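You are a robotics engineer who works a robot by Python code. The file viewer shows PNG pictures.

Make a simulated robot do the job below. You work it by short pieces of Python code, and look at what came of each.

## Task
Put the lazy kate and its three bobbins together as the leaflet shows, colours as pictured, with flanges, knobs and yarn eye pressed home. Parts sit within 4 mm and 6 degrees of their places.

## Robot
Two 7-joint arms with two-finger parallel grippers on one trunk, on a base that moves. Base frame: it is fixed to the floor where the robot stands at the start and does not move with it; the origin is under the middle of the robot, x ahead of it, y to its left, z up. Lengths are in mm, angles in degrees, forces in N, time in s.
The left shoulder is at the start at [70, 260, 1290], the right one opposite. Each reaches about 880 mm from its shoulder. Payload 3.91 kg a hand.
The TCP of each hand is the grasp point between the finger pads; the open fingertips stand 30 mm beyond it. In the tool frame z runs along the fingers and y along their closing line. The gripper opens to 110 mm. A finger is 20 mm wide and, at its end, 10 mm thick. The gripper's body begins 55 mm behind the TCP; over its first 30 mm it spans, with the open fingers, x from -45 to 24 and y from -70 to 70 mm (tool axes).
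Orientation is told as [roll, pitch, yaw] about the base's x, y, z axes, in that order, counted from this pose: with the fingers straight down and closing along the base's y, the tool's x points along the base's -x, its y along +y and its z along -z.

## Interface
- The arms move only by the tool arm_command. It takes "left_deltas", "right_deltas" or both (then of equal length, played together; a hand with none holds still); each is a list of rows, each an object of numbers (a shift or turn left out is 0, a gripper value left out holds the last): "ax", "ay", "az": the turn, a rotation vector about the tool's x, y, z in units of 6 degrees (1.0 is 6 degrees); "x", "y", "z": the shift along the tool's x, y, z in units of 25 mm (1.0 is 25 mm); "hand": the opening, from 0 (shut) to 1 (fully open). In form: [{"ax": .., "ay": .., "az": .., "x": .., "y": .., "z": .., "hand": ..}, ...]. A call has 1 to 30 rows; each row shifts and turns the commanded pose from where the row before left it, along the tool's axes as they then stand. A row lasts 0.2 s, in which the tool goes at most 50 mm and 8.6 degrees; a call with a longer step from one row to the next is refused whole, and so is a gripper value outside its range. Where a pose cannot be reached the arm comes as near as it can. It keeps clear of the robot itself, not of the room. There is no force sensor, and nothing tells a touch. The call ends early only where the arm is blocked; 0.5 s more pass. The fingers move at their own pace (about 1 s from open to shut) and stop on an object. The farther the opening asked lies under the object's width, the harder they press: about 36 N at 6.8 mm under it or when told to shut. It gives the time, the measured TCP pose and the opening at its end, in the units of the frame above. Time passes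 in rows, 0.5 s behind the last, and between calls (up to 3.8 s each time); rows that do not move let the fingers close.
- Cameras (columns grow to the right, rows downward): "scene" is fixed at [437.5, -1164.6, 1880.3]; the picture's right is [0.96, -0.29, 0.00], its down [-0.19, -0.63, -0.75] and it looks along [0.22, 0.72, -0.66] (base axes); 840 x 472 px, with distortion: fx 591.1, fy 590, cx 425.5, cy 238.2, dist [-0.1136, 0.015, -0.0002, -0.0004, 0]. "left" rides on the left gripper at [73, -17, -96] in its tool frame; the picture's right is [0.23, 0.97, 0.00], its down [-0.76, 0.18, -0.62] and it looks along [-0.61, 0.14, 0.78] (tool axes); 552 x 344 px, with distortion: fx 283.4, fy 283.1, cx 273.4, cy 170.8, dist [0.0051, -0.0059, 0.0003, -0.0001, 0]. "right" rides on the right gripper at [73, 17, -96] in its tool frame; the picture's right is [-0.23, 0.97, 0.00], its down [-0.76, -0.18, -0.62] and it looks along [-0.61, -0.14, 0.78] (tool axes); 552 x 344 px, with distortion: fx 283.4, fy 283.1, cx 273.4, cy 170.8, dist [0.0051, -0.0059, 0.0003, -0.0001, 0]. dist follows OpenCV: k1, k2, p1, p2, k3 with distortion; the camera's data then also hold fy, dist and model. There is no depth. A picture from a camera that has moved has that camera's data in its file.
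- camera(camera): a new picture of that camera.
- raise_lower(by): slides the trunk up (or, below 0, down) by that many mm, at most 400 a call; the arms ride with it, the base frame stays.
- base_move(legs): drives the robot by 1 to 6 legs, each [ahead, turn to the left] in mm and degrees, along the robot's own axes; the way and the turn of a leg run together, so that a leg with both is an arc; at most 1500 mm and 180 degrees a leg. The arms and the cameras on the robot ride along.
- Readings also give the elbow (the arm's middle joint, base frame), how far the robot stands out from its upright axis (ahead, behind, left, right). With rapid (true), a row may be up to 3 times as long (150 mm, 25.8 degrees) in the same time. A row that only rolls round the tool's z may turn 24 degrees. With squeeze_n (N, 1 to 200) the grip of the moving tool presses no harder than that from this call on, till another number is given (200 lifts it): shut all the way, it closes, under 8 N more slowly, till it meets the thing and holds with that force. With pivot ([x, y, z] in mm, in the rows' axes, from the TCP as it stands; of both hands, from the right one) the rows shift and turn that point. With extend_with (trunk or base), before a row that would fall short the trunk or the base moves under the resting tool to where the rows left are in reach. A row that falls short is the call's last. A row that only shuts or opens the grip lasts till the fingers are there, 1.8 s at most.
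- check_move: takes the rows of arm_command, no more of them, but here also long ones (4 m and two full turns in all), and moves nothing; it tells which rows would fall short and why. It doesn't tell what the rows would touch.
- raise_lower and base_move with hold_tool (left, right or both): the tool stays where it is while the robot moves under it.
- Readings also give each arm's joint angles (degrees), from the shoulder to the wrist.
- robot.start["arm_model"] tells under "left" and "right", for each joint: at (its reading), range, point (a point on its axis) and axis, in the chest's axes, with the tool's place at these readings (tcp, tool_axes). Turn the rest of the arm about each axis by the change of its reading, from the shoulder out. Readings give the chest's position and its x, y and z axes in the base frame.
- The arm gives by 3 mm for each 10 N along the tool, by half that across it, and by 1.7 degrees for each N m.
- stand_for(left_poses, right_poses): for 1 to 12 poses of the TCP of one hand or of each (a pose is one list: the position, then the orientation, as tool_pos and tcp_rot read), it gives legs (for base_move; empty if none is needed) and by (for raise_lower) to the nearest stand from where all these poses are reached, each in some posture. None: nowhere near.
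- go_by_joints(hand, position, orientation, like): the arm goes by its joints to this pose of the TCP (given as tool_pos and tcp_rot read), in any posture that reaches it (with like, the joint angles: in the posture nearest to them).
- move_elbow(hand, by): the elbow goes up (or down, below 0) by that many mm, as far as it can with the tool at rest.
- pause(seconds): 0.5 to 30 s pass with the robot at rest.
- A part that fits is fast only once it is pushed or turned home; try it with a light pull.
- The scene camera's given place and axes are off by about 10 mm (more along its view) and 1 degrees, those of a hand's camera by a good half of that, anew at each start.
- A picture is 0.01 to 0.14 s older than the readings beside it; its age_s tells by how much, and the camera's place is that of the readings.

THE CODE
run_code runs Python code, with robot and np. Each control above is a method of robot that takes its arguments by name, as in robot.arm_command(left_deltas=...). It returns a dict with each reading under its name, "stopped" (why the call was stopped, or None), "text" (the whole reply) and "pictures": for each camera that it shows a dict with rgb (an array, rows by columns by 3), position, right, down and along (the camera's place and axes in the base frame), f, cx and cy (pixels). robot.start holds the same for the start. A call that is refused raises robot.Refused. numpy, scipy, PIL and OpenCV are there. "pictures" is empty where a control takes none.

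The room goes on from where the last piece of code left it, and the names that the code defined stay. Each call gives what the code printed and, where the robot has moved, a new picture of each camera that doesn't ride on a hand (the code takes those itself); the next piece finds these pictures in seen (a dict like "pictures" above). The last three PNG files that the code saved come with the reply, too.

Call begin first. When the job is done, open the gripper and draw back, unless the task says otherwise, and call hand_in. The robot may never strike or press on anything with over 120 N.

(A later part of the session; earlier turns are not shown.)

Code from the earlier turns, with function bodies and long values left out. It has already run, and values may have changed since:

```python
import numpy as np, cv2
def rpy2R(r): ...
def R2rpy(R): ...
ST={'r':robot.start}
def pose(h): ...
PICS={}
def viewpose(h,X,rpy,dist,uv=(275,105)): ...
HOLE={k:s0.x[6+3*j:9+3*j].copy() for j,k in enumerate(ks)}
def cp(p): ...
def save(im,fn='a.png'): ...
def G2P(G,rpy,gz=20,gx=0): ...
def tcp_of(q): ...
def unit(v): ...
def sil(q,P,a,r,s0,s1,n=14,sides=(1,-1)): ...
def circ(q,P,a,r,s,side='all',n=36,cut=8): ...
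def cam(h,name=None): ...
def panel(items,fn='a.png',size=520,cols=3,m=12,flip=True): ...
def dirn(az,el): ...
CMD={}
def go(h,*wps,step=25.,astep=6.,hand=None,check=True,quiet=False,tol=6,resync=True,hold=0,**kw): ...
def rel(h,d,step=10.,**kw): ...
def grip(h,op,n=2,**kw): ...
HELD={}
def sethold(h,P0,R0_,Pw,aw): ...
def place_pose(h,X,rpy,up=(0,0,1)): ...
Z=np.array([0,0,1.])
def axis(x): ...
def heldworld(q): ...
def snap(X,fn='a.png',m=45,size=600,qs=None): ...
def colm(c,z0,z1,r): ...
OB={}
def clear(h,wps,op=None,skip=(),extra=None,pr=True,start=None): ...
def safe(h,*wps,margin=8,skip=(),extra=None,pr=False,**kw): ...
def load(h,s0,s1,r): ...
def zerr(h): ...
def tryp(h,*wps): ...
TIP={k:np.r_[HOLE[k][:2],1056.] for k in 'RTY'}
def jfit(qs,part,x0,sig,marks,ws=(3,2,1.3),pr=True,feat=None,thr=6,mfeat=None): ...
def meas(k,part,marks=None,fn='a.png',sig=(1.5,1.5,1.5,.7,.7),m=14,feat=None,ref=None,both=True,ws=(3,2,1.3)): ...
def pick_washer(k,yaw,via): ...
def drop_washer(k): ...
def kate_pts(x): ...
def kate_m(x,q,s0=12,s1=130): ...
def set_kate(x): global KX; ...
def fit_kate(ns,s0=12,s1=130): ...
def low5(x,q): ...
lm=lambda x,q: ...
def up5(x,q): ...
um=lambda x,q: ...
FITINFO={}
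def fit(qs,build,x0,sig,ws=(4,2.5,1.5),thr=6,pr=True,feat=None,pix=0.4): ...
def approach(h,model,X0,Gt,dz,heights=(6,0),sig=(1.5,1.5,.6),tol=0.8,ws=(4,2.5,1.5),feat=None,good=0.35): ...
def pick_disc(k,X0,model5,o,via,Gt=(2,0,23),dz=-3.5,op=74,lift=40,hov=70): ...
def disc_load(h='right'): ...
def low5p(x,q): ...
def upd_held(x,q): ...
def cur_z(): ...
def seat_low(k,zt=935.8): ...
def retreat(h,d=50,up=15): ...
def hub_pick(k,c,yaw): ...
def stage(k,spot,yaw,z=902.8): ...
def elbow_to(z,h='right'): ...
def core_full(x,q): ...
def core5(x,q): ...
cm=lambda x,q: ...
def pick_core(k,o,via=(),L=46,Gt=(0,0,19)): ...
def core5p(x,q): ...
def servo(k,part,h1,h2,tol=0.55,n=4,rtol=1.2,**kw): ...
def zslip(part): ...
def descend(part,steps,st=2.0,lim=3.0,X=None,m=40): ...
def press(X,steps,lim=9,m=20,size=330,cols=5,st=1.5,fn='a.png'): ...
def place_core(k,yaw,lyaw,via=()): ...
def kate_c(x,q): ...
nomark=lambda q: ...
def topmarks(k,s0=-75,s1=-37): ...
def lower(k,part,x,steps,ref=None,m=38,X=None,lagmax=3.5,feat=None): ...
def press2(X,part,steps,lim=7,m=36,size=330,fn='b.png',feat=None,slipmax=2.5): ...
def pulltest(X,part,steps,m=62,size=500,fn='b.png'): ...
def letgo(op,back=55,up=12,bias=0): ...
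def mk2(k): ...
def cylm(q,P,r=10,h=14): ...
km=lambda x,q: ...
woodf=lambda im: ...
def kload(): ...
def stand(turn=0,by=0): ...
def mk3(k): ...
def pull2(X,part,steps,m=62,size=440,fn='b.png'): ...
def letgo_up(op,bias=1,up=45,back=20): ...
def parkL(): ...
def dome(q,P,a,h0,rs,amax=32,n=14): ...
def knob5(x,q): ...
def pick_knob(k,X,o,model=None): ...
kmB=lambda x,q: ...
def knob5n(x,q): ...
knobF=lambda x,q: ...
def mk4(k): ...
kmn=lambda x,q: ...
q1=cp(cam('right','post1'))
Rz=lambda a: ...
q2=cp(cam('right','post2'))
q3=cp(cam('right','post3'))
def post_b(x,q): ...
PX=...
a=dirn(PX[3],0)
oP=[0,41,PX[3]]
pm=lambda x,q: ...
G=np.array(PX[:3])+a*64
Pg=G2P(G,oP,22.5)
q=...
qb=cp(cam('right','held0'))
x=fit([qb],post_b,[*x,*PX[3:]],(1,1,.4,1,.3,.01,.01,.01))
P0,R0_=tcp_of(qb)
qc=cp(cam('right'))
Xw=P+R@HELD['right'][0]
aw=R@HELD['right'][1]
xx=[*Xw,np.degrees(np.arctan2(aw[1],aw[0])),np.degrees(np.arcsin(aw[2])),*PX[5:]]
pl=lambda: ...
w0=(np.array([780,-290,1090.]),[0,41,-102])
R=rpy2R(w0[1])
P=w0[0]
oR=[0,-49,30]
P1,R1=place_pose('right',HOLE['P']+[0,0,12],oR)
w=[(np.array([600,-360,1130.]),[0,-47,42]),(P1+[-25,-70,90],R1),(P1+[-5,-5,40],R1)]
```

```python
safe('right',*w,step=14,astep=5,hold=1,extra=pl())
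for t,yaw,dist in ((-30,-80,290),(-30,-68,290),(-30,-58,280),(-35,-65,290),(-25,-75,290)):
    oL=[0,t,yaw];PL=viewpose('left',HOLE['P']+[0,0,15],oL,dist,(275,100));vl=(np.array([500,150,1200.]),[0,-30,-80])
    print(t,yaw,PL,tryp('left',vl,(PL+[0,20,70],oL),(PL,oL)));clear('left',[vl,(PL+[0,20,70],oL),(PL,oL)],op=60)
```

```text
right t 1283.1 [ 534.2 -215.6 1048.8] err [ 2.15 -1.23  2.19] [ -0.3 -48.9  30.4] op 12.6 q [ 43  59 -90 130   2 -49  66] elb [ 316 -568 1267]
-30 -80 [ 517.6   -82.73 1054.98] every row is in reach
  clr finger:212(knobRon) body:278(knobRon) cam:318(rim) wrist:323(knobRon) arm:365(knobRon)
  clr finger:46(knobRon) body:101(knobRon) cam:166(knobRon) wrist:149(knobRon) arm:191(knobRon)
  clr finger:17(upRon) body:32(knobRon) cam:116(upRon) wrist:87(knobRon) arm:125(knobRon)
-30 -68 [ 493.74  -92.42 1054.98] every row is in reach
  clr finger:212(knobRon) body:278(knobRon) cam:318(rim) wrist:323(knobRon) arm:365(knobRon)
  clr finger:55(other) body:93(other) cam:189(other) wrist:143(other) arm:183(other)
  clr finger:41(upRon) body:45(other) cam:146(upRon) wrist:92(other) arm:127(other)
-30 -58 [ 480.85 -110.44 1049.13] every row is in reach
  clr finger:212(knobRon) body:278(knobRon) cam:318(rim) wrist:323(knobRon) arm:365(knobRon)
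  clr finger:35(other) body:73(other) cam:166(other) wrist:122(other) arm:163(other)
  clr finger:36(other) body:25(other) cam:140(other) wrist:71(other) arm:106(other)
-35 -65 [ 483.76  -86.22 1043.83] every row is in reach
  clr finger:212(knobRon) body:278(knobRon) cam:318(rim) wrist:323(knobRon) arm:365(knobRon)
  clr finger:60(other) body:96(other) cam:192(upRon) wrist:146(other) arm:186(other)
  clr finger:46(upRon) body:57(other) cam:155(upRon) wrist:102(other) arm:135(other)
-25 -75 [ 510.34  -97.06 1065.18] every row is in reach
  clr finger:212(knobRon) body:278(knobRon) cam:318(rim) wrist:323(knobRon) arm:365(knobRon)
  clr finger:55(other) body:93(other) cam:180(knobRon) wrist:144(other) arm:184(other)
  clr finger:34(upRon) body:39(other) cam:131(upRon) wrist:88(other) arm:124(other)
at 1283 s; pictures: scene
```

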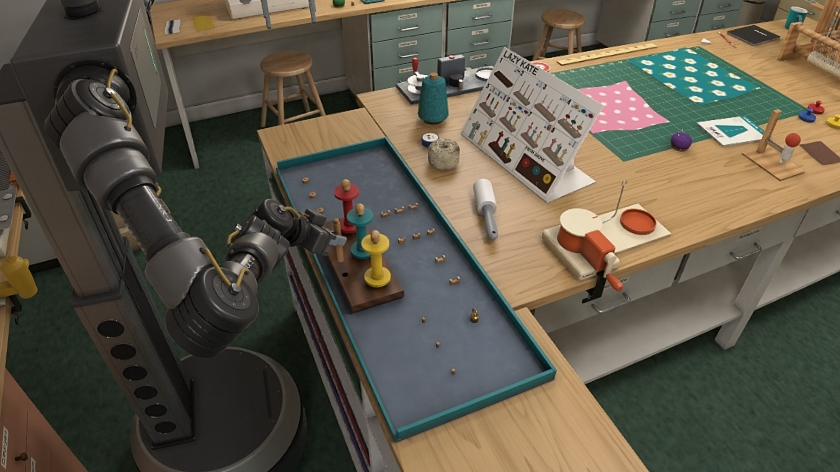

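```python
oL=[0,-35,-66];PL=viewpose('left',HOLE['P']+[0,0,15],oL,290,(275,100))
grip('left',60)
safe('left',vl,(PL+[0,20,70],oL),step=20,hold=1);safe('left',(PL,oL),step=10,hold=1)
go('right',(P1,R1),step=6,hold=2)
def post5(x,q):
    P=np.array(x[:3]);a=axis(x)
    C=sil(q,P,a,6.95,1.5,46,26)+circ(q,P,a,6.9,0,'near',24,15)
    if q['h']=='left': C+=sil(q,P,a,6.95,82,106,12)
    return C
mkP=lambda q:circ(q,HOLE['P'],Z,7.27,0,'all',44)
x,Q=meas('P',post5,marks=mkP,ref=HOLE['P'],sig=(2,2,2,1.5,1.5),ws=(5,3,2,1.3))
snap(HOLE['P']+[0,0,8],'b.png',m=22,size=600,qs=Q)
```

```text
left opening 59.4 None
left t 1290.6 [ 484.8  -64.  1112.9] err [-0.97  1.05 -0.93] [  0.1 -34.9 -66.1] op 59.4 q [  93    4 -116  123  -40  -37  129] elb [ 552  256 1437]
left t 1292.5 [ 486.9  -85.  1044.4] err [1.13 0.05 0.57] [  0.1 -34.9 -66.1] op 59.4 q [  82    2 -120  113  -32  -40  117] elb [ 546  243 1363]
right t 1294.4 [ 538.5 -209.5 1008.3] err [ 1.45 -0.13  1.69] [ -0.8 -49.1  30.6] op 12.6 q [ 38  55 -90 123  10 -45  59] elb [ 311 -555 1237]
jfit sd [0.25 0.15 0.19 0.16 0.16] cams [-0.27  0.71 -0.79 -1.67  0.15 -0.81] n [(63, 18), (81, 44)]
pred [ 0.79 -1.31 12.75 -0.08  0.24] meas [-0.26 -0.66 12.64 -0.09  0.05]
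   in tool [48.43  0.44 63.24] held [48.56  0.2  64.24]
at 1294 s; pictures: scene, a.png, b.png
```

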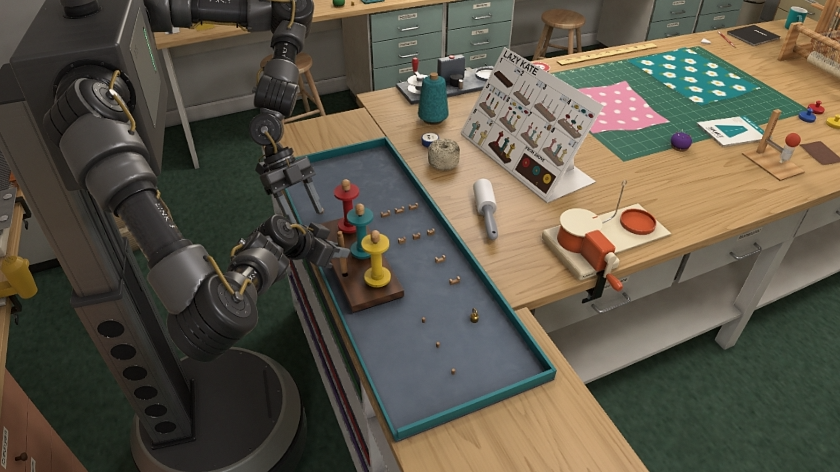

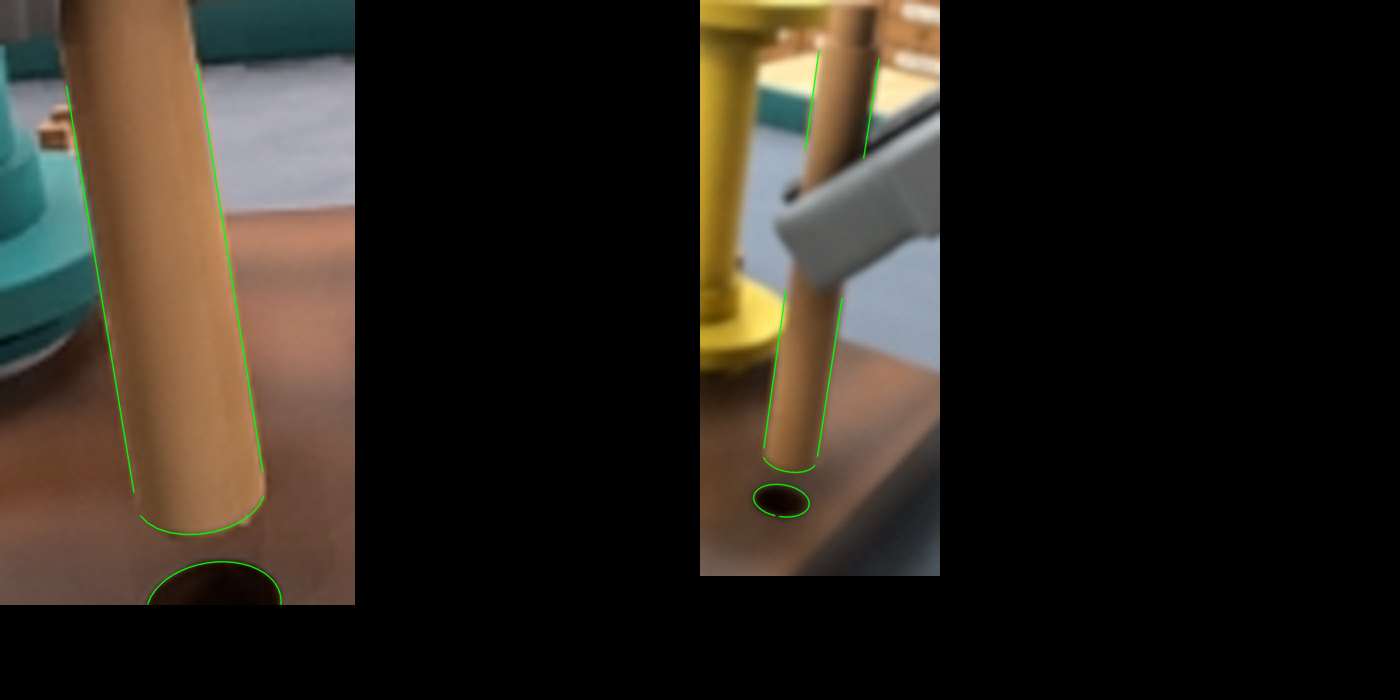

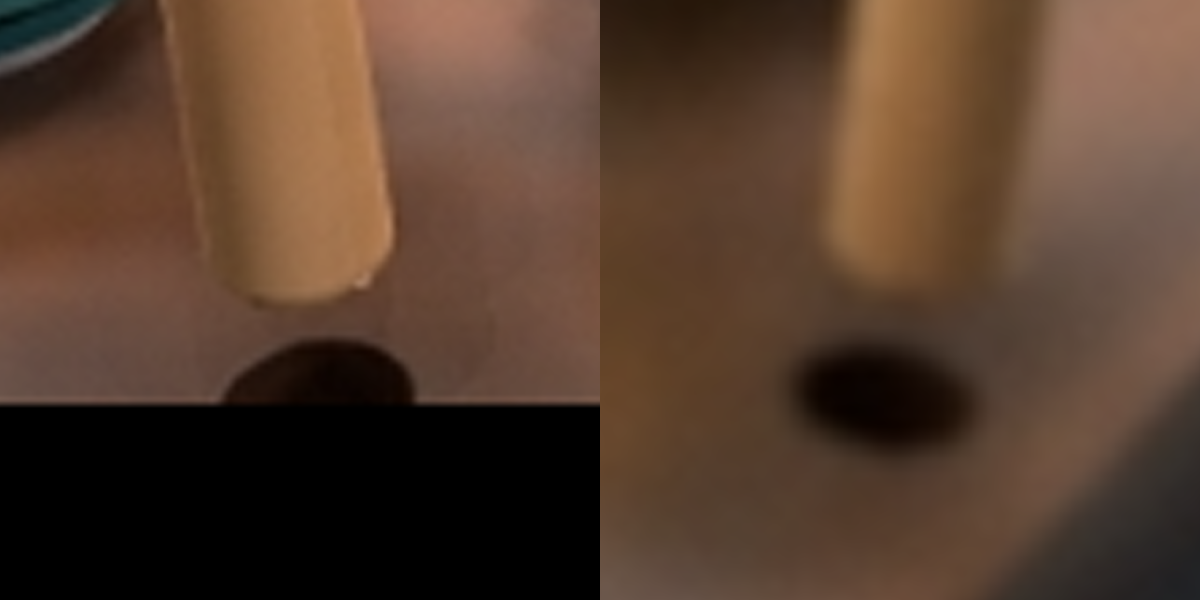

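```python
upd_held(x,Q[0])
mkP=lambda q:circ(q,HOLE['P'],Z,7.27,0,'near',64,-25)
x=servo('P',post5,7,4.5,marks=mkP,ref=HOLE['P'],sig=(1.2,1.2,1.2,.5,.5),tol=.45,n=5)
postF=lambda x,q:post5(x,q)
def lowerP(x,steps,lagmax=4):
    ims=[];ok=True
    for i,s in enumerate(steps):
        d=np.array([0,0,-float(s)])
        if i==0 and x is not None: d[:2]=-(x[:2]-HOLE['P'][:2])*.6
        rel('right',d,step=1.5,hold=1,quiet=True,tol=14);z=heldworld(cp(cam('right')))
        print('at',z[:3]-HOLE['P'],'lag %.1f'%zerr('right'),(pose('right')[0]-CMD['right'][0])[:2]);ims.append(snap(HOLE['P']+[0,0,6],None,22,330))
        if zerr('right')>lagmax: ok=False;break
    while len(ims)%2: ims.append(ims[-1]*0)
    save(np.vstack([np.hstack(ims[i:i+2]) for i in range(0,len(ims),2)]),'b.png');return ok
print(zerr('right'))
lowerP(x,[x[2]-HOLE['P'][2]-1,2,2,2],lagmax=4.2)
```

```text
jfit sd [0.25 0.29 0.37 0.15 0.16] cams [-0.07  0.84 -0.48 -1.58  0.19 -0.96] n [(63, 2), (82, 32)]
pred [ 0.08 -1.43 13.5  -0.12  0.06] meas [-0.1  -0.53 12.94 -0.12 -0.  ]
   in tool [48.51  0.48 63.23] held [48.43  0.44 63.24]
jfit sd [0.22 0.12 0.18 0.15 0.15] cams [-0.36 -0.68 -0.93 -1.52  0.27 -0.89] n [(64, 22), (84, 32)]
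pred [-0.64 -0.81  8.69 -0.13  0.09] meas [ 0.23 -1.17  6.5  -0.26  0.33]
   in tool [48.47  0.14 64.98] held [48.43  0.44 63.24]
jfit sd [0.2  0.11 0.15 0.16 0.15] cams [-0.49  0.34 -0.6  -1.58  0.16 -0.83] n [(63, 32), (86, 32)]
pred [-0.2  -0.64  5.34 -0.16  0.05] meas [-0.12 -0.16  3.97 -0.28  0.3 ]
   in tool [48.58  0.23 64.15] held [48.43  0.44 63.24]
0.8294972276357839
at [-0.32 -1.75  2.07] lag 1.2 [ 1.04 -2.77]
at [-0.6  -0.18  0.27] lag 0.9 [ 0.84 -1.27]
at [-0.28 -0.76 -1.62] lag 0.7 [ 0.64 -2.07]
at [-0.53 -0.39 -2.79] lag 0.7 [ 1.34 -1.77]
at 1299 s; pictures: scene, a.png, b.png
```

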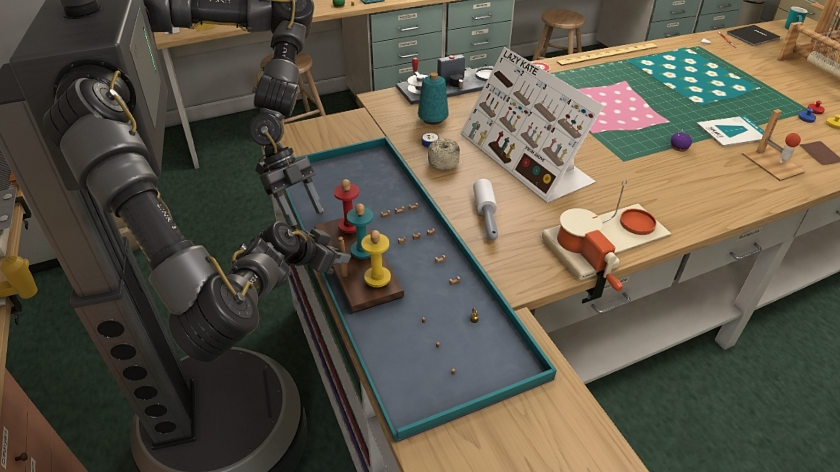

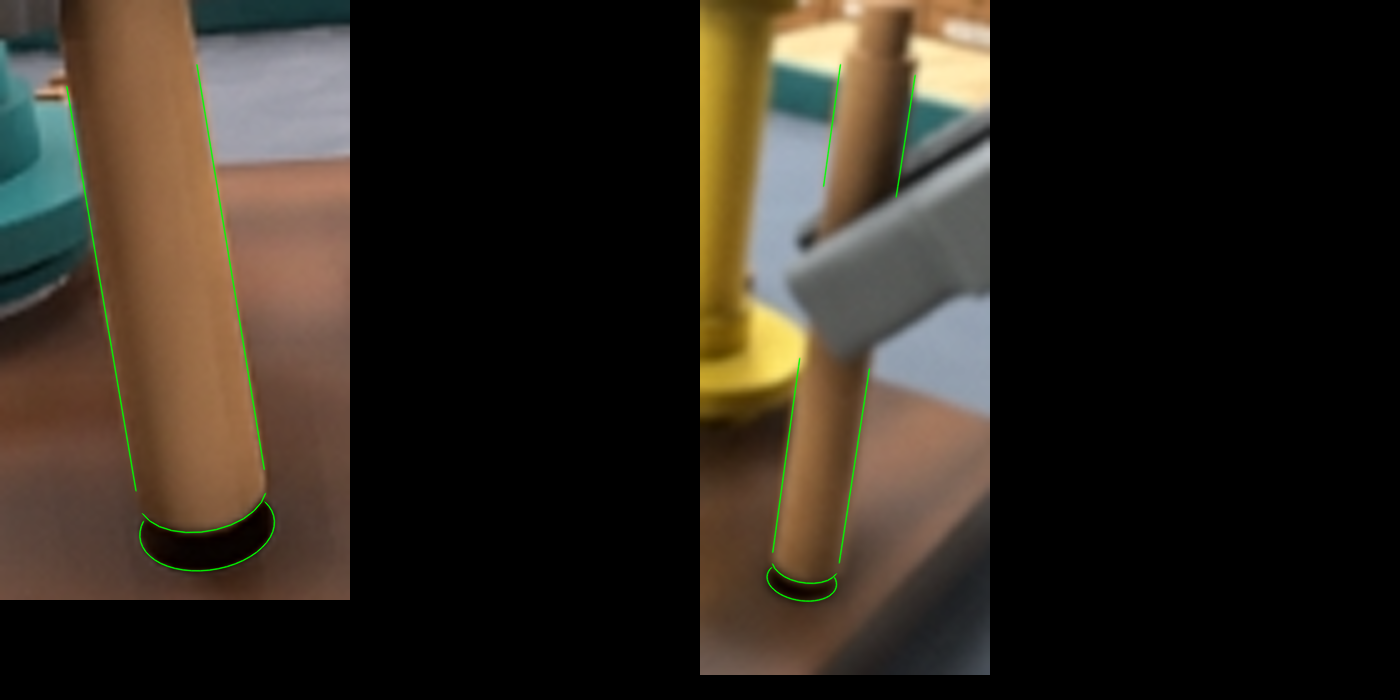

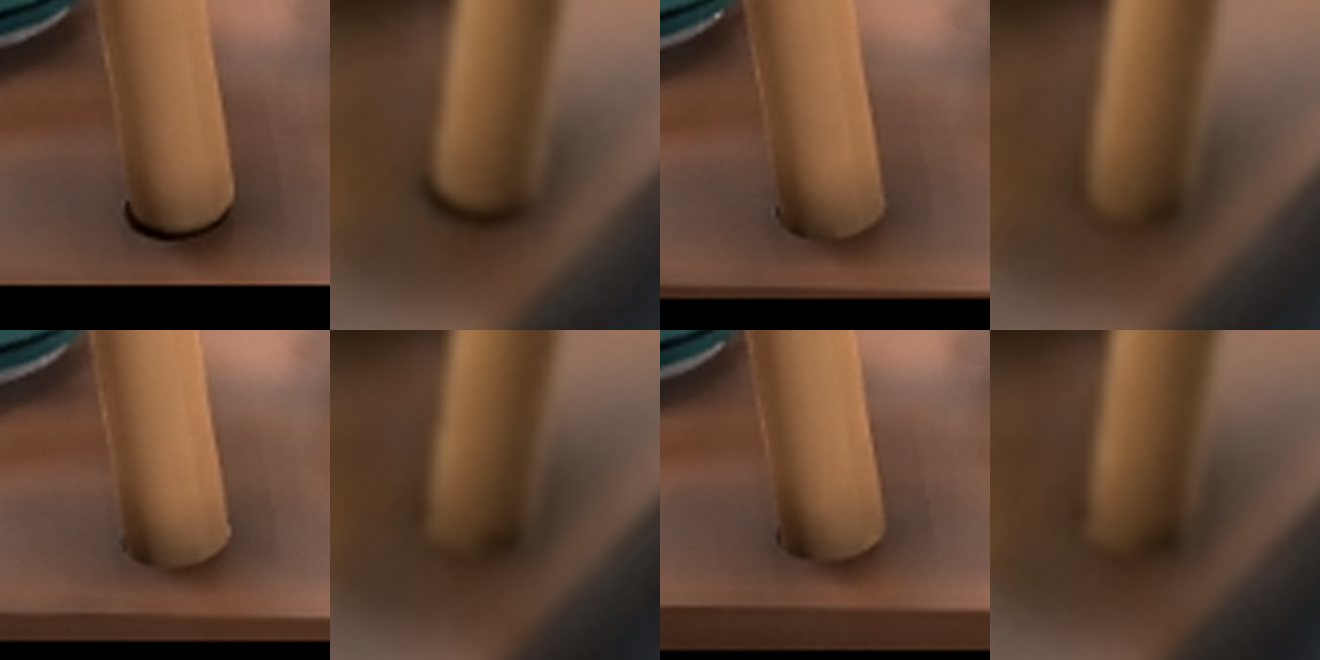

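```python
lowerP(None,[5,5,4,3,2.5,2.5,2,2],lagmax=4.2)
```

```text
at [-0.69 -1.07 -9.17] lag -0.2 [ 0.24 -2.37]
at [  0.77  -0.03 -13.18] lag 1.2 [ 1.14 -1.47]
at [  0.32  -0.62 -17.94] lag -0.1 [ 2.14 -1.87]
at [  0.74  -0.44 -18.48] lag 2.8 [ 1.94 -1.97]
at [  0.51  -0.52 -17.94] lag 5.2 [ 1.84 -2.37]
at 1304 s; pictures: scene, b.png
```

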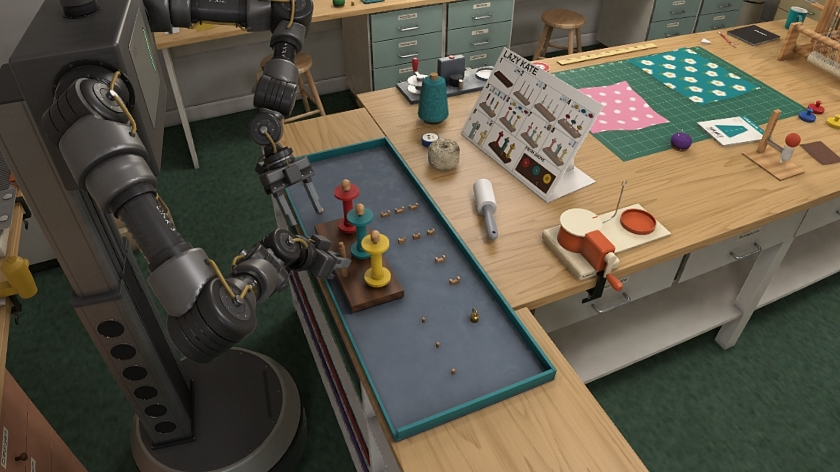

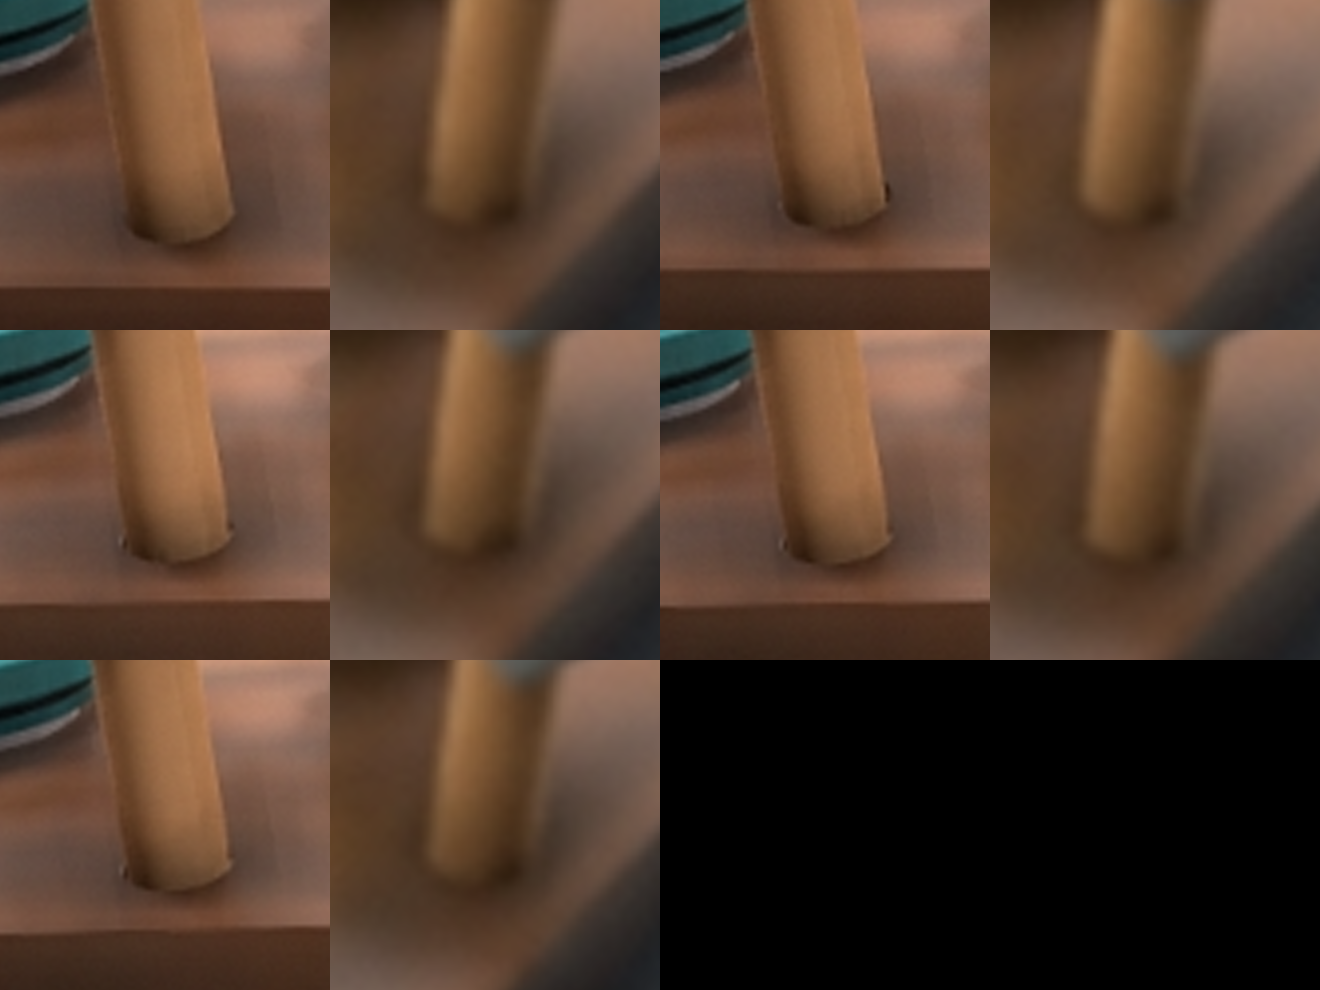

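```python
lowerP(None,[2],lagmax=9)
letgo(36,back=45,up=15,bias=.7)
OB['postOn']=colm(HOLE['P'],920,1014,7)
safe('right',(CMD['right'][0]+[-8,-5,45],[0,-40,32]),step=10,hold=2,pr=True)
oL=[0,-38,-68];PL=viewpose('left',HOLE['P']+[0,0,95],oL,268,(275,115))
safe('left',(PL,oL),step=12,hold=2,pr=True)
qs=[cp(cam('right','pt1')),cp(cam('left','pt2'))]
def ptop(x,q):
    P=np.array(x[:3]);a=axis(x);t,r=x[5],x[6]
    return sil(q,P,a,6.95,-70,-t-1,26)+sil(q,P,a,r,-t+2,-1.5,8)+circ(q,P,a,r-.4,0,'far',24,15)+circ(q,P,a,6.95,-t,'near',24,15)
x,Q=jfit(qs,ptop,[*HOLE['P'][:2],1015.5,0,0,10,5],(1.5,1.5,2,.7,.7,2,.5),nomark,ws=(5,3,1.5));print(x,HOLE['P'])
panel([(q,ptop(x,q)) for q in Q],size=750,m=25)
```

```text
at [  0.59  -0.39 -17.97] lag 7.1 [ 1.74 -2.07]
right t 1305.8 [ 538.5 -209.1  975.9] err [ 0.92 -0.55  1.3 ] [ -0.1 -49.3  30.2] op 12.6 q [ 35  53 -91 118  13 -41  57] elb [ 309 -546 1225]
right opening 35.8 None
right t 1309.0 [ 499.8 -232.5  990.8] err [ 0.85 -0.81  0.87] [  0.  -49.3  30.2] op 35.8 q [ 31  58 -91 124  19 -41  51] elb [ 276 -568 1239]
  clr finger:33(postOn) body:68(other) cam:160(other) wrist:118(other) arm:138(other)
right t 1310.6 [ 491.5 -237.6 1035.2] err [ 0.55 -0.91  0.27] [  0.1 -40.1  31.7] op 35.8 q [ 48  62 -95 133 -11 -50  78] elb [ 315 -583 1292]
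  clr finger:45(upRon) body:64(knobRon) cam:153(upRon) wrist:119(knobRon) arm:155(knobRon)
left t 1312.1 [ 492.5  -89.4 1096.2] err [0.24 1.01 1.72] [  0.2 -37.8 -68.2] op 59.4 q [  88    4 -116  118  -34  -37  119] elb [ 550  255 1405]
jfit sd [0.6  0.55 0.51 0.2  0.15 0.19 0.08] cams [ 0.18  0.08 -0.3  -0.42 -0.07  0.53] n [(91, 0), (86, 0)]
[ 553.23 -201.18 1013.05   -0.62   -0.57    6.67    4.99] [ 551.73 -201.09  915.86]
at 1312 s; pictures: scene, b.png, a.png
```

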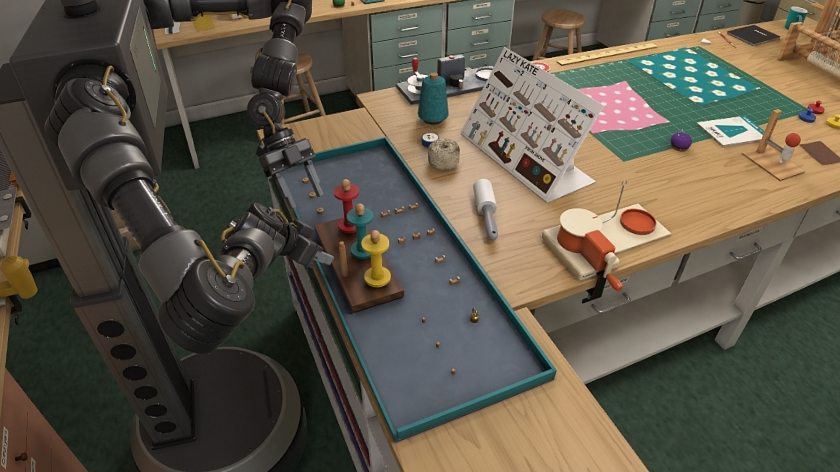

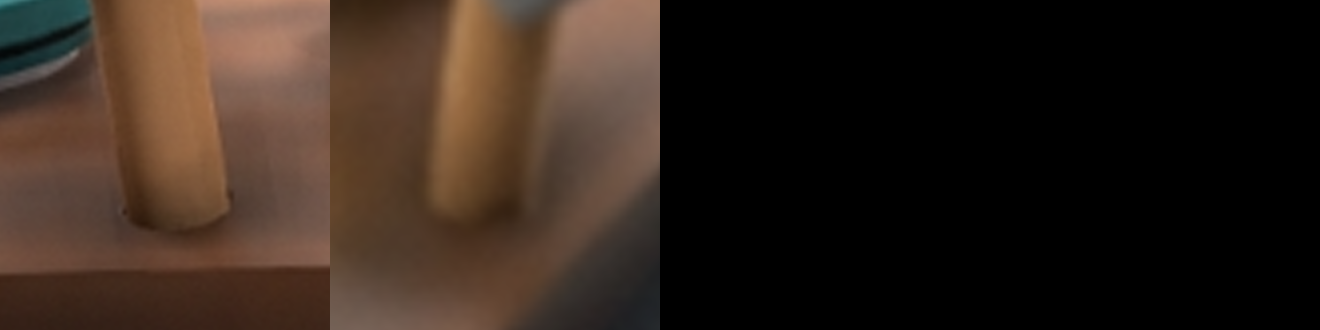

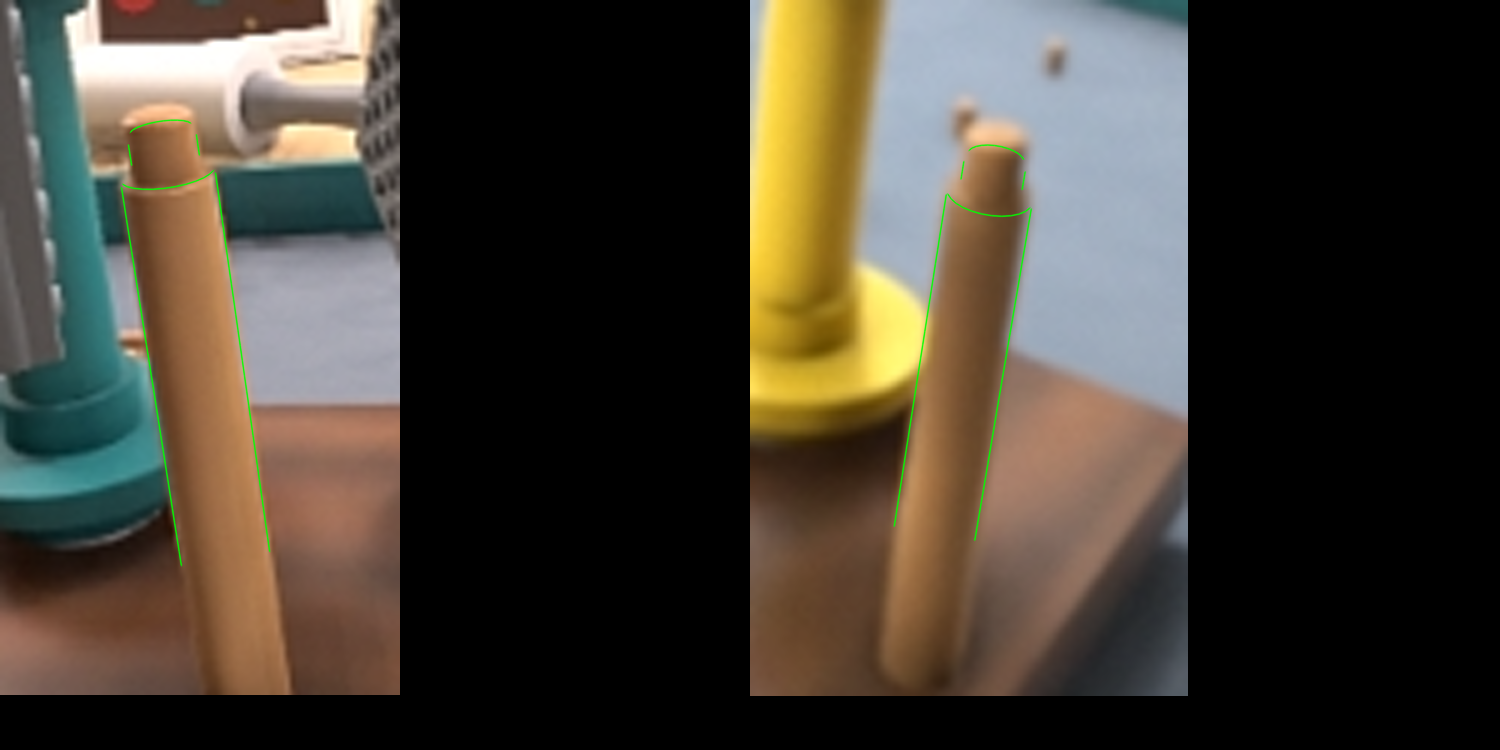

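```python
TIP['P']=np.array([553.0,-201.2,1016.2])
print(list(PICS.keys()))
LC=np.array([1060,40,960.])
for k,p in PICS.items():
    try:
        d=(LC-np.array(p['position']));dist=np.linalg.norm(d);c=d@np.array(p['along'])/dist
        if dist<330 and c>.7: print(k,round(dist),round(c,2))
    except Exception as e: pass
```

```text
['leaf1', 'leaf2', 'leaf3', 'L1', 'R1', 'R2', 'C0', 'C1', 'C2', 'C3', 'C4', 'C5', 'C6', 'C7', 'C8', 'C9', 'C10', 'C11', 'C12', 'C13', 'C14', 'C15', 'C16', 'C17', 'C18', 'C19', 'C20', 'S1', 'S2', 'S3', 'P1', 'P2', 'P3', 'P4', 'P5', 'P6', 'W1', 'W2', 'W3', 'LG', 'D0', 'D1', 'D2', 'D5', 'D6', 'D7', 'D10', 'D11', 'D12', 'g', 'pre', 'held0', 'held1', 'l1', 'tipR', 'tipT', 'K1', 'K2', 'K3', 'K4', 'F1', 'last', 'CO1', 'CO2', 'KR', 'KL', 'leaf9', 'kA1', 'kA2', 'kB', 'kC', 'post1', 'post2', 'post3', 'pt1', 'pt2']
leaf1 278 0.73
leaf2 268 0.83
leaf3 264 0.88
at 1312 s; pictures: none, as the robot has not moved
```

```python
for k,fn in (('leaf2','a.png'),('leaf3','b.png')):
    im=PICS[k]['rgb'][::-1,::-1];save(cv2.resize(im,None,fx=3,fy=3,interpolation=cv2.INTER_LANCZOS4),fn)
```

```text
at 1312 s; pictures: a.png, b.png
```

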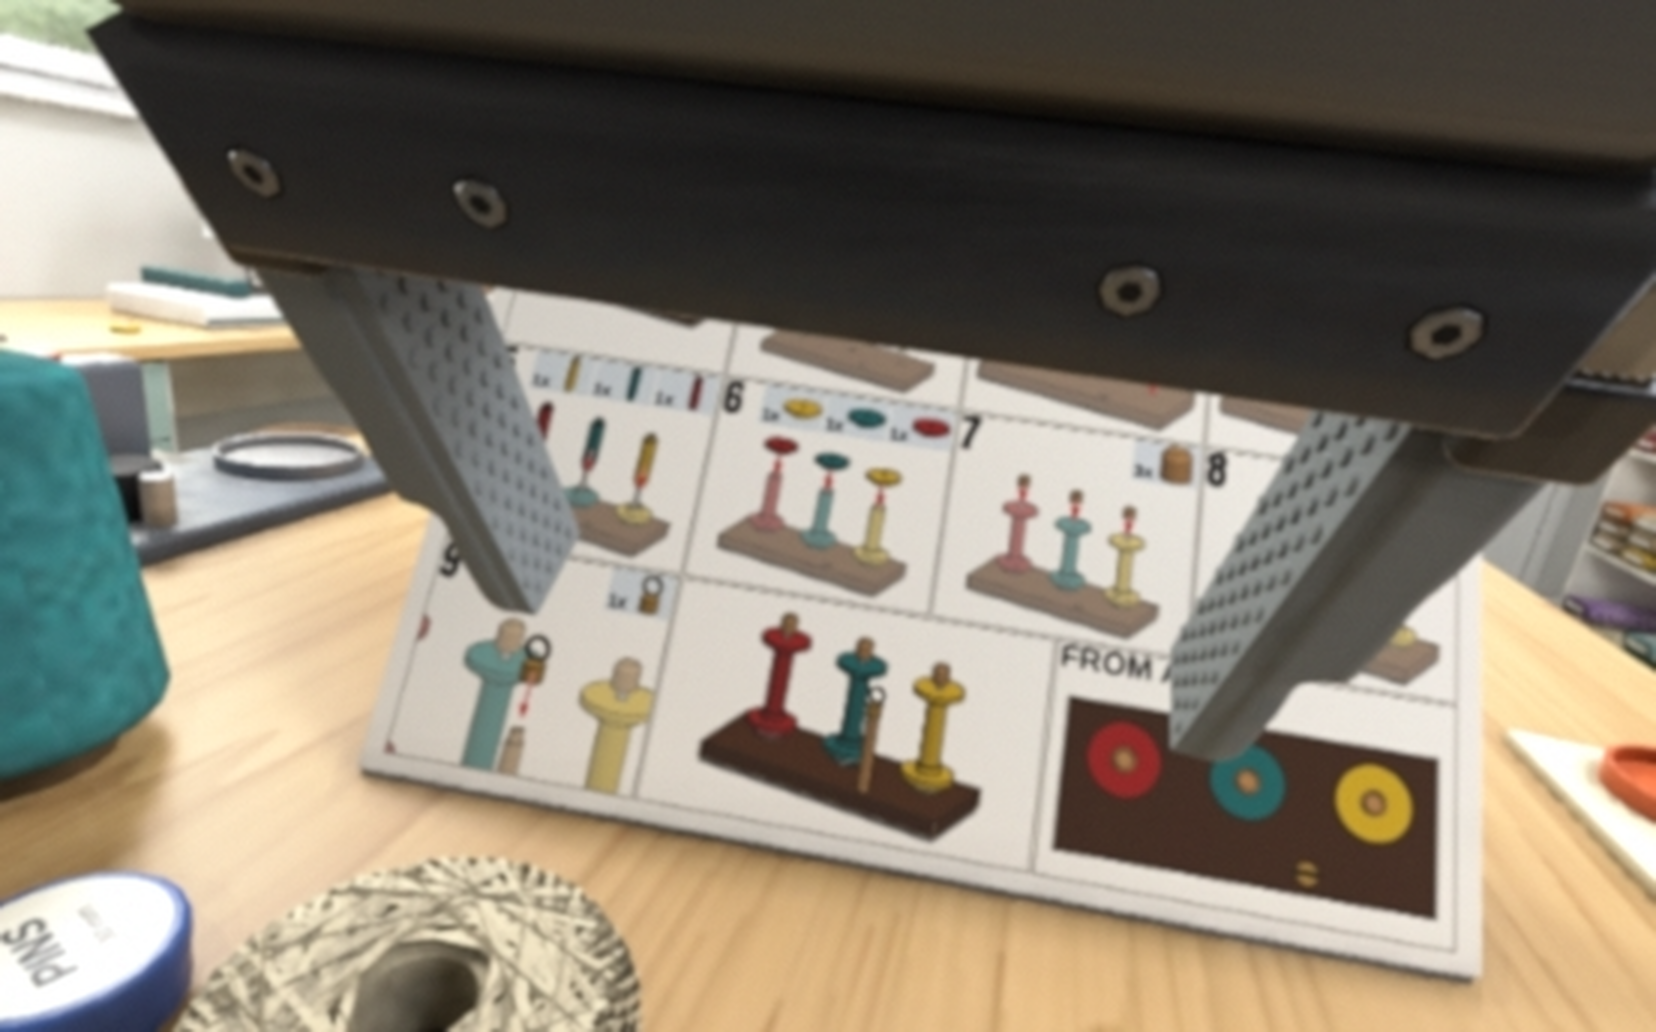

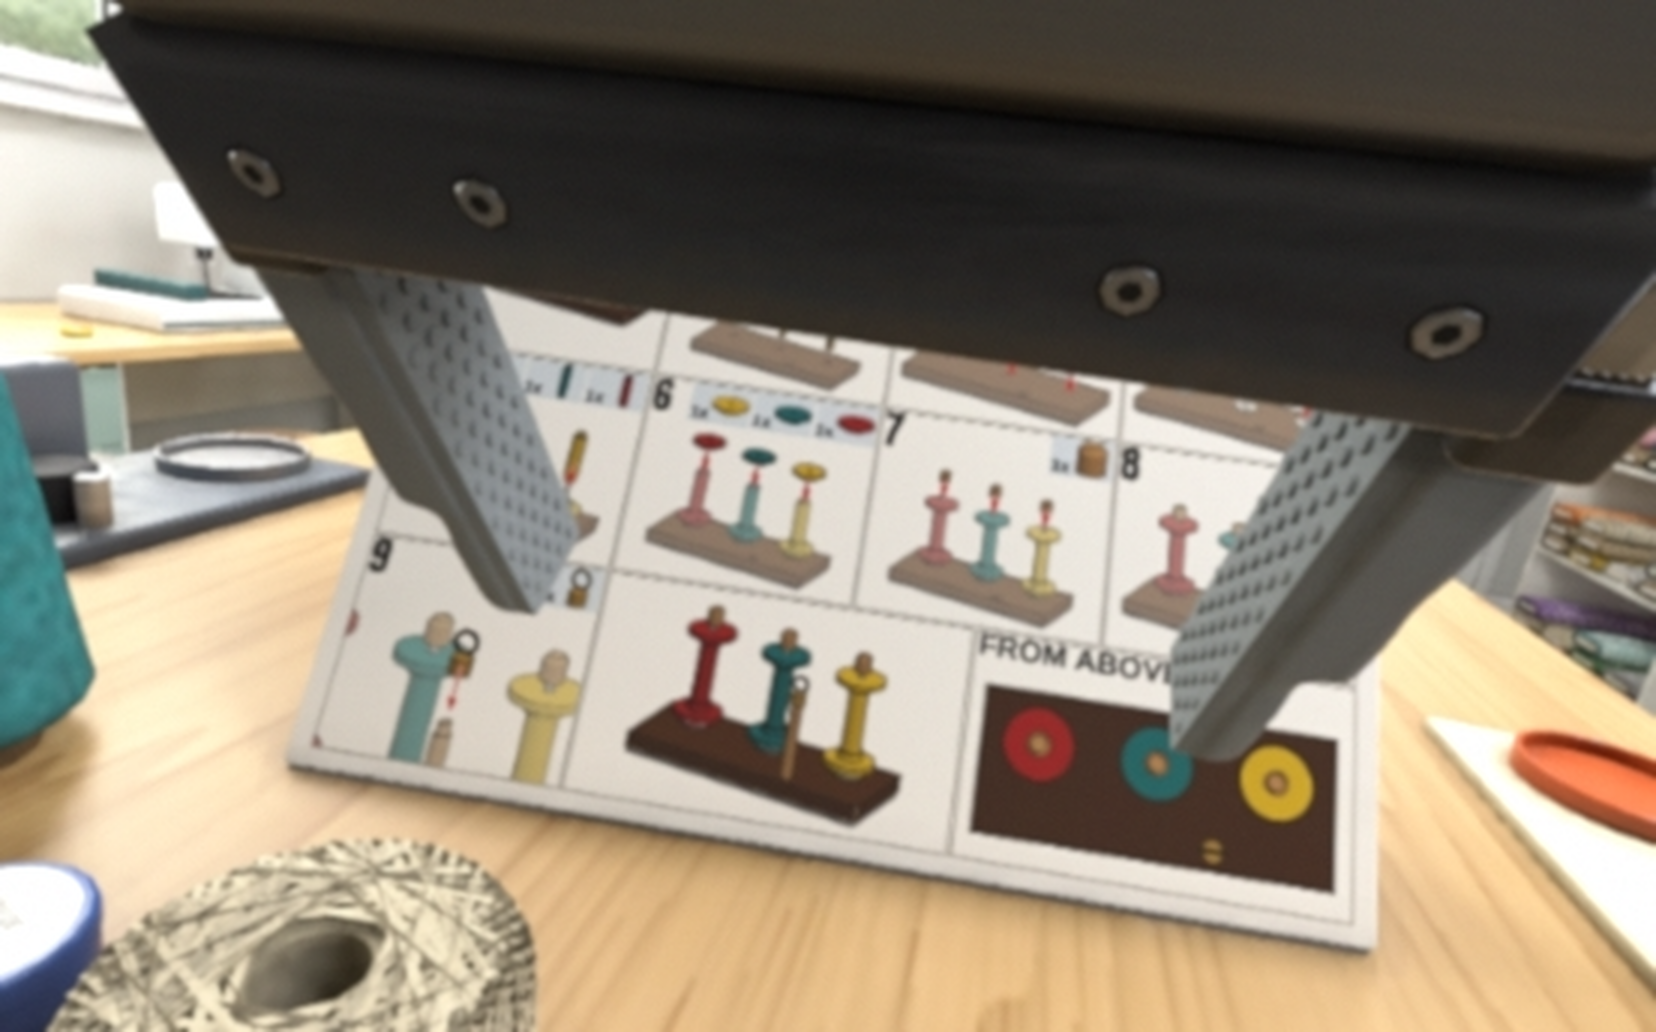

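```python
safe('left',(CMD['left'][0]+[-10,30,50],None),(np.array([500,150,1220.]),[0,-30,-80]),(np.array([540,380,1280.]),[0,-30,-88]),step=22)
EY=np.array([801.1,-392.6,905.])
safe('right',(np.array([490,-290,1090.]),[0,-38,35]),(np.array([600,-400,1110.]),[0,-33,25]),step=16,pr=True,hand=70)
qs=[]
for i,(t,yaw,d) in enumerate(((-30,25,185),(-30,-15,185),(-30,-50,185))):
    o=[0,t,yaw];P=viewpose('right',EY,o,d,(275,105));print(P,tryp('right',(P,o)))
    safe('right',(P,o),step=14,astep=5,hold=2,margin=15);qs.append(cp(cam('right','eye%d'%i)))
snap(EY,'a.png',m=30,size=540,qs=qs)
```

```text
left t 1317.7 [ 540.8  380.  1281.3] err [0.8 0.  1.3] [  0.  -30.2 -88.1] op 59.4 q [ 130   70 -124  113  -65   34   51] elb [ 300  607 1512]
  clr finger:54(postOn) body:114(upYon) cam:189(postOn) wrist:157(postOn) arm:202(postOn)
  clr finger:75(upYon) body:141(knobYon) cam:217(upYon) wrist:189(knobYon) arm:232(knobYon)
right t 1321.0 [ 600.7 -401.8 1109.5] err [ 0.7 -1.8 -0.5] [ -0.1 -32.9  25.2] op 69.4 q [ 73  73 -89 116 -44 -18  97] elb [ 296 -615 1390]
[ 766.53 -409.63  963.02] every row is in reach
right t 1324.9 [ 767.9 -408.1  964.9] err [1.37 1.53 1.88] [  0.1 -30.1  25. ] op 69.4 q [ 65  42 -92  56 -34   2  78] elb [ 439 -491 1303]
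[ 763.67 -383.42  963.02] every row is in reach
right t 1327.4 [ 764.1 -383.1  963.5] err [0.43 0.32 0.48] [  0.  -30.  -15.2] op 69.4 q [ 62  38 -85  66 -42 -32 118] elb [ 445 -471 1281]
[ 775.7  -363.61  963.02] every row is in reach
  clr finger:34(eye) body:79(upYon) cam:13(upYon) wrist:54(upYon) arm:53(knobYon)
Traceback (most recent call last):
  File "code192", line 7, in <module>
    safe('right',(P,o),step=14,astep=5,hold=2,margin=15);qs.append(cp(cam('right','eye%d'%i)))
    ~~~~^^^^^^^^^^^^^^^^^^^^^^^^^^^^^^^^^^^^^^^^^^^^^^^^
  File "code43", line 66, in safe
    raise RuntimeError('clearance %.1f'%c)
RuntimeError: clearance 13.3
at 1327 s; pictures: scene
```

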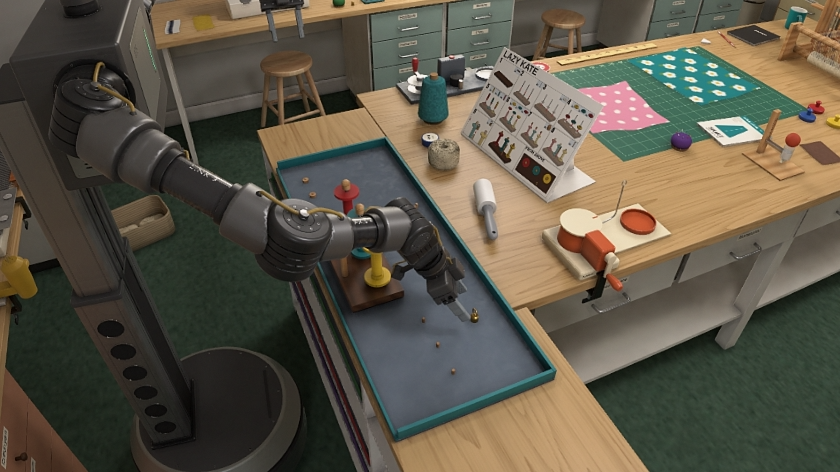

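```python
snap(EY,'a.png',m=30,size=750,qs=qs)
```

```text
at 1327 s; pictures: a.png
```

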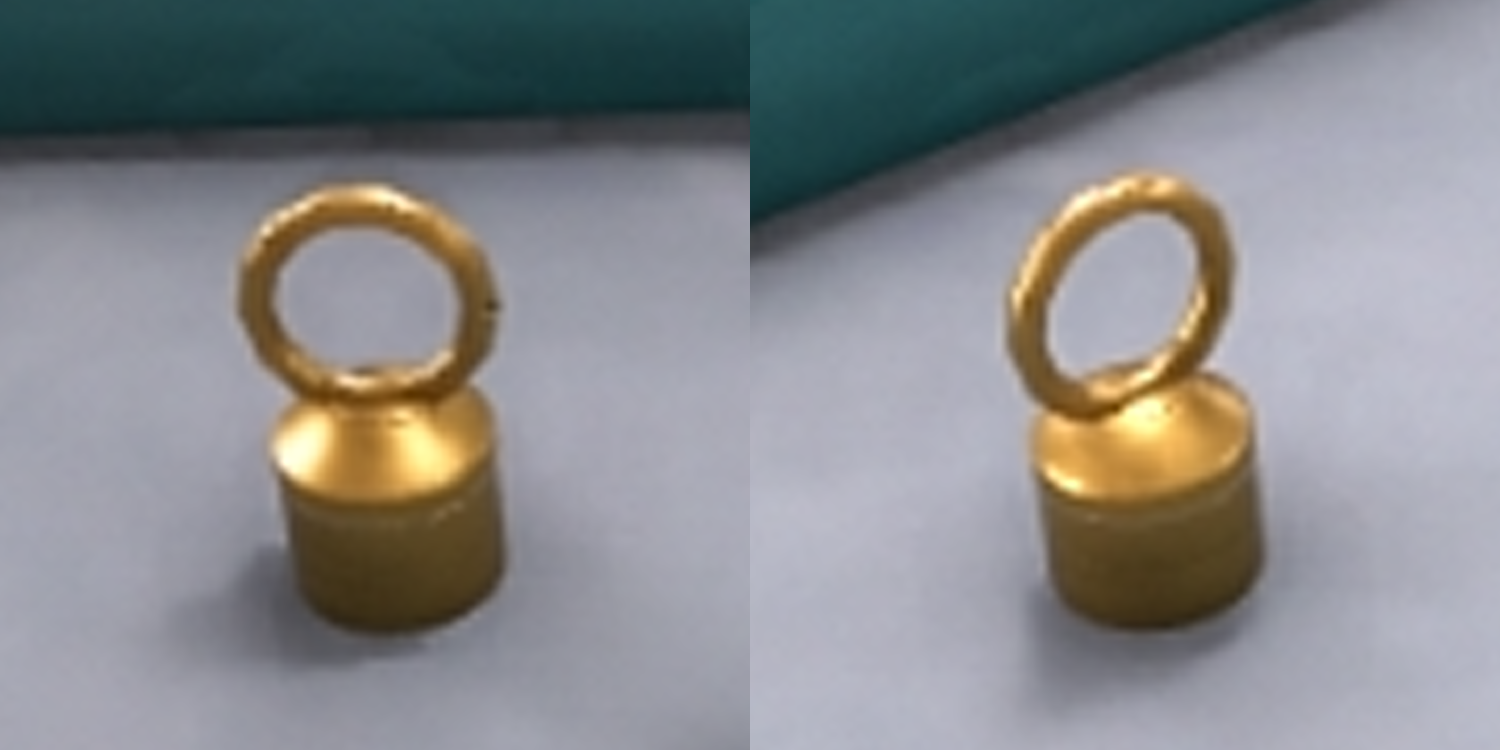

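```python
o=[0,-30,55];P=viewpose('right',EY,o,185,(275,105));print(P,tryp('right',(P+[0,0,15],[0,-30,20]),(P,o)))
safe('right',(P+[0,20,15],[0,-30,20]),(P,o),step=14,astep=5,hold=2,margin=15);qs.append(cp(cam('right','eye2')))
def torus(q,c,a,az,Rm,rt,th0=-35,th1=215,n=30):
    u=np.array([-np.sin(np.radians(az)),np.cos(np.radians(az)),0]);u=unit(u-a*(u@a));th=np.radians(np.linspace(th0,th1,n))[:,None]
    C=c+Rm*(np.cos(th)*u+np.sin(th)*a);T=-np.sin(th)*u+np.cos(th)*a;V=C-q['position'];N=np.cross(T,V);N/=np.linalg.norm(N,axis=1)[:,None]
    return [C+rt*N,C-rt*N]
def eye_full(x,q):
    P=np.array(x[:3]);az,r,h,Rm,hc,rt=x[3:9]
    return sil(q,P,Z,r,1.5,h-1.5,12)+circ(q,P,Z,r,0,'near',36,14)+circ(q,P,Z,r,h,'near',28,14)+torus(q,P+Z*hc,Z,az,Rm,rt)
EX=fit(qs,eye_full,[801.5,-393.5,887.2,20,9,13,8.5,25,1.5],[2,2,.4,15,.5,2,1,3,.4],ws=(6,4,2.5,1.5,1.2));print(EX,FITINFO['good'])
panel([(q,eye_full(EX,q)) for q in qs],size=550,m=8)
```

```text
[ 779.67 -424.63  963.02] every row is in reach
right t 1331.1 [ 780.  -423.7  964. ] err [0.33 0.93 0.98] [  0.  -30.1  54.9] op 69.4 q [  69   26 -116   19  -30   46   55] elb [ 488 -406 1292]
fit [ 800.82 -393.1   887.01    6.27    8.97   13.11    8.79   24.56    1.18] sd [0.07 0.04 0.1  0.76 0.06 0.11 0.05 0.12 0.04] n [115, 115, 112] mad 0.30
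[ 800.82 -393.1   887.01    6.27    8.97   13.11    8.79   24.56    1.18] 0.8160919540229885
at 1331 s; pictures: scene, a.png
```

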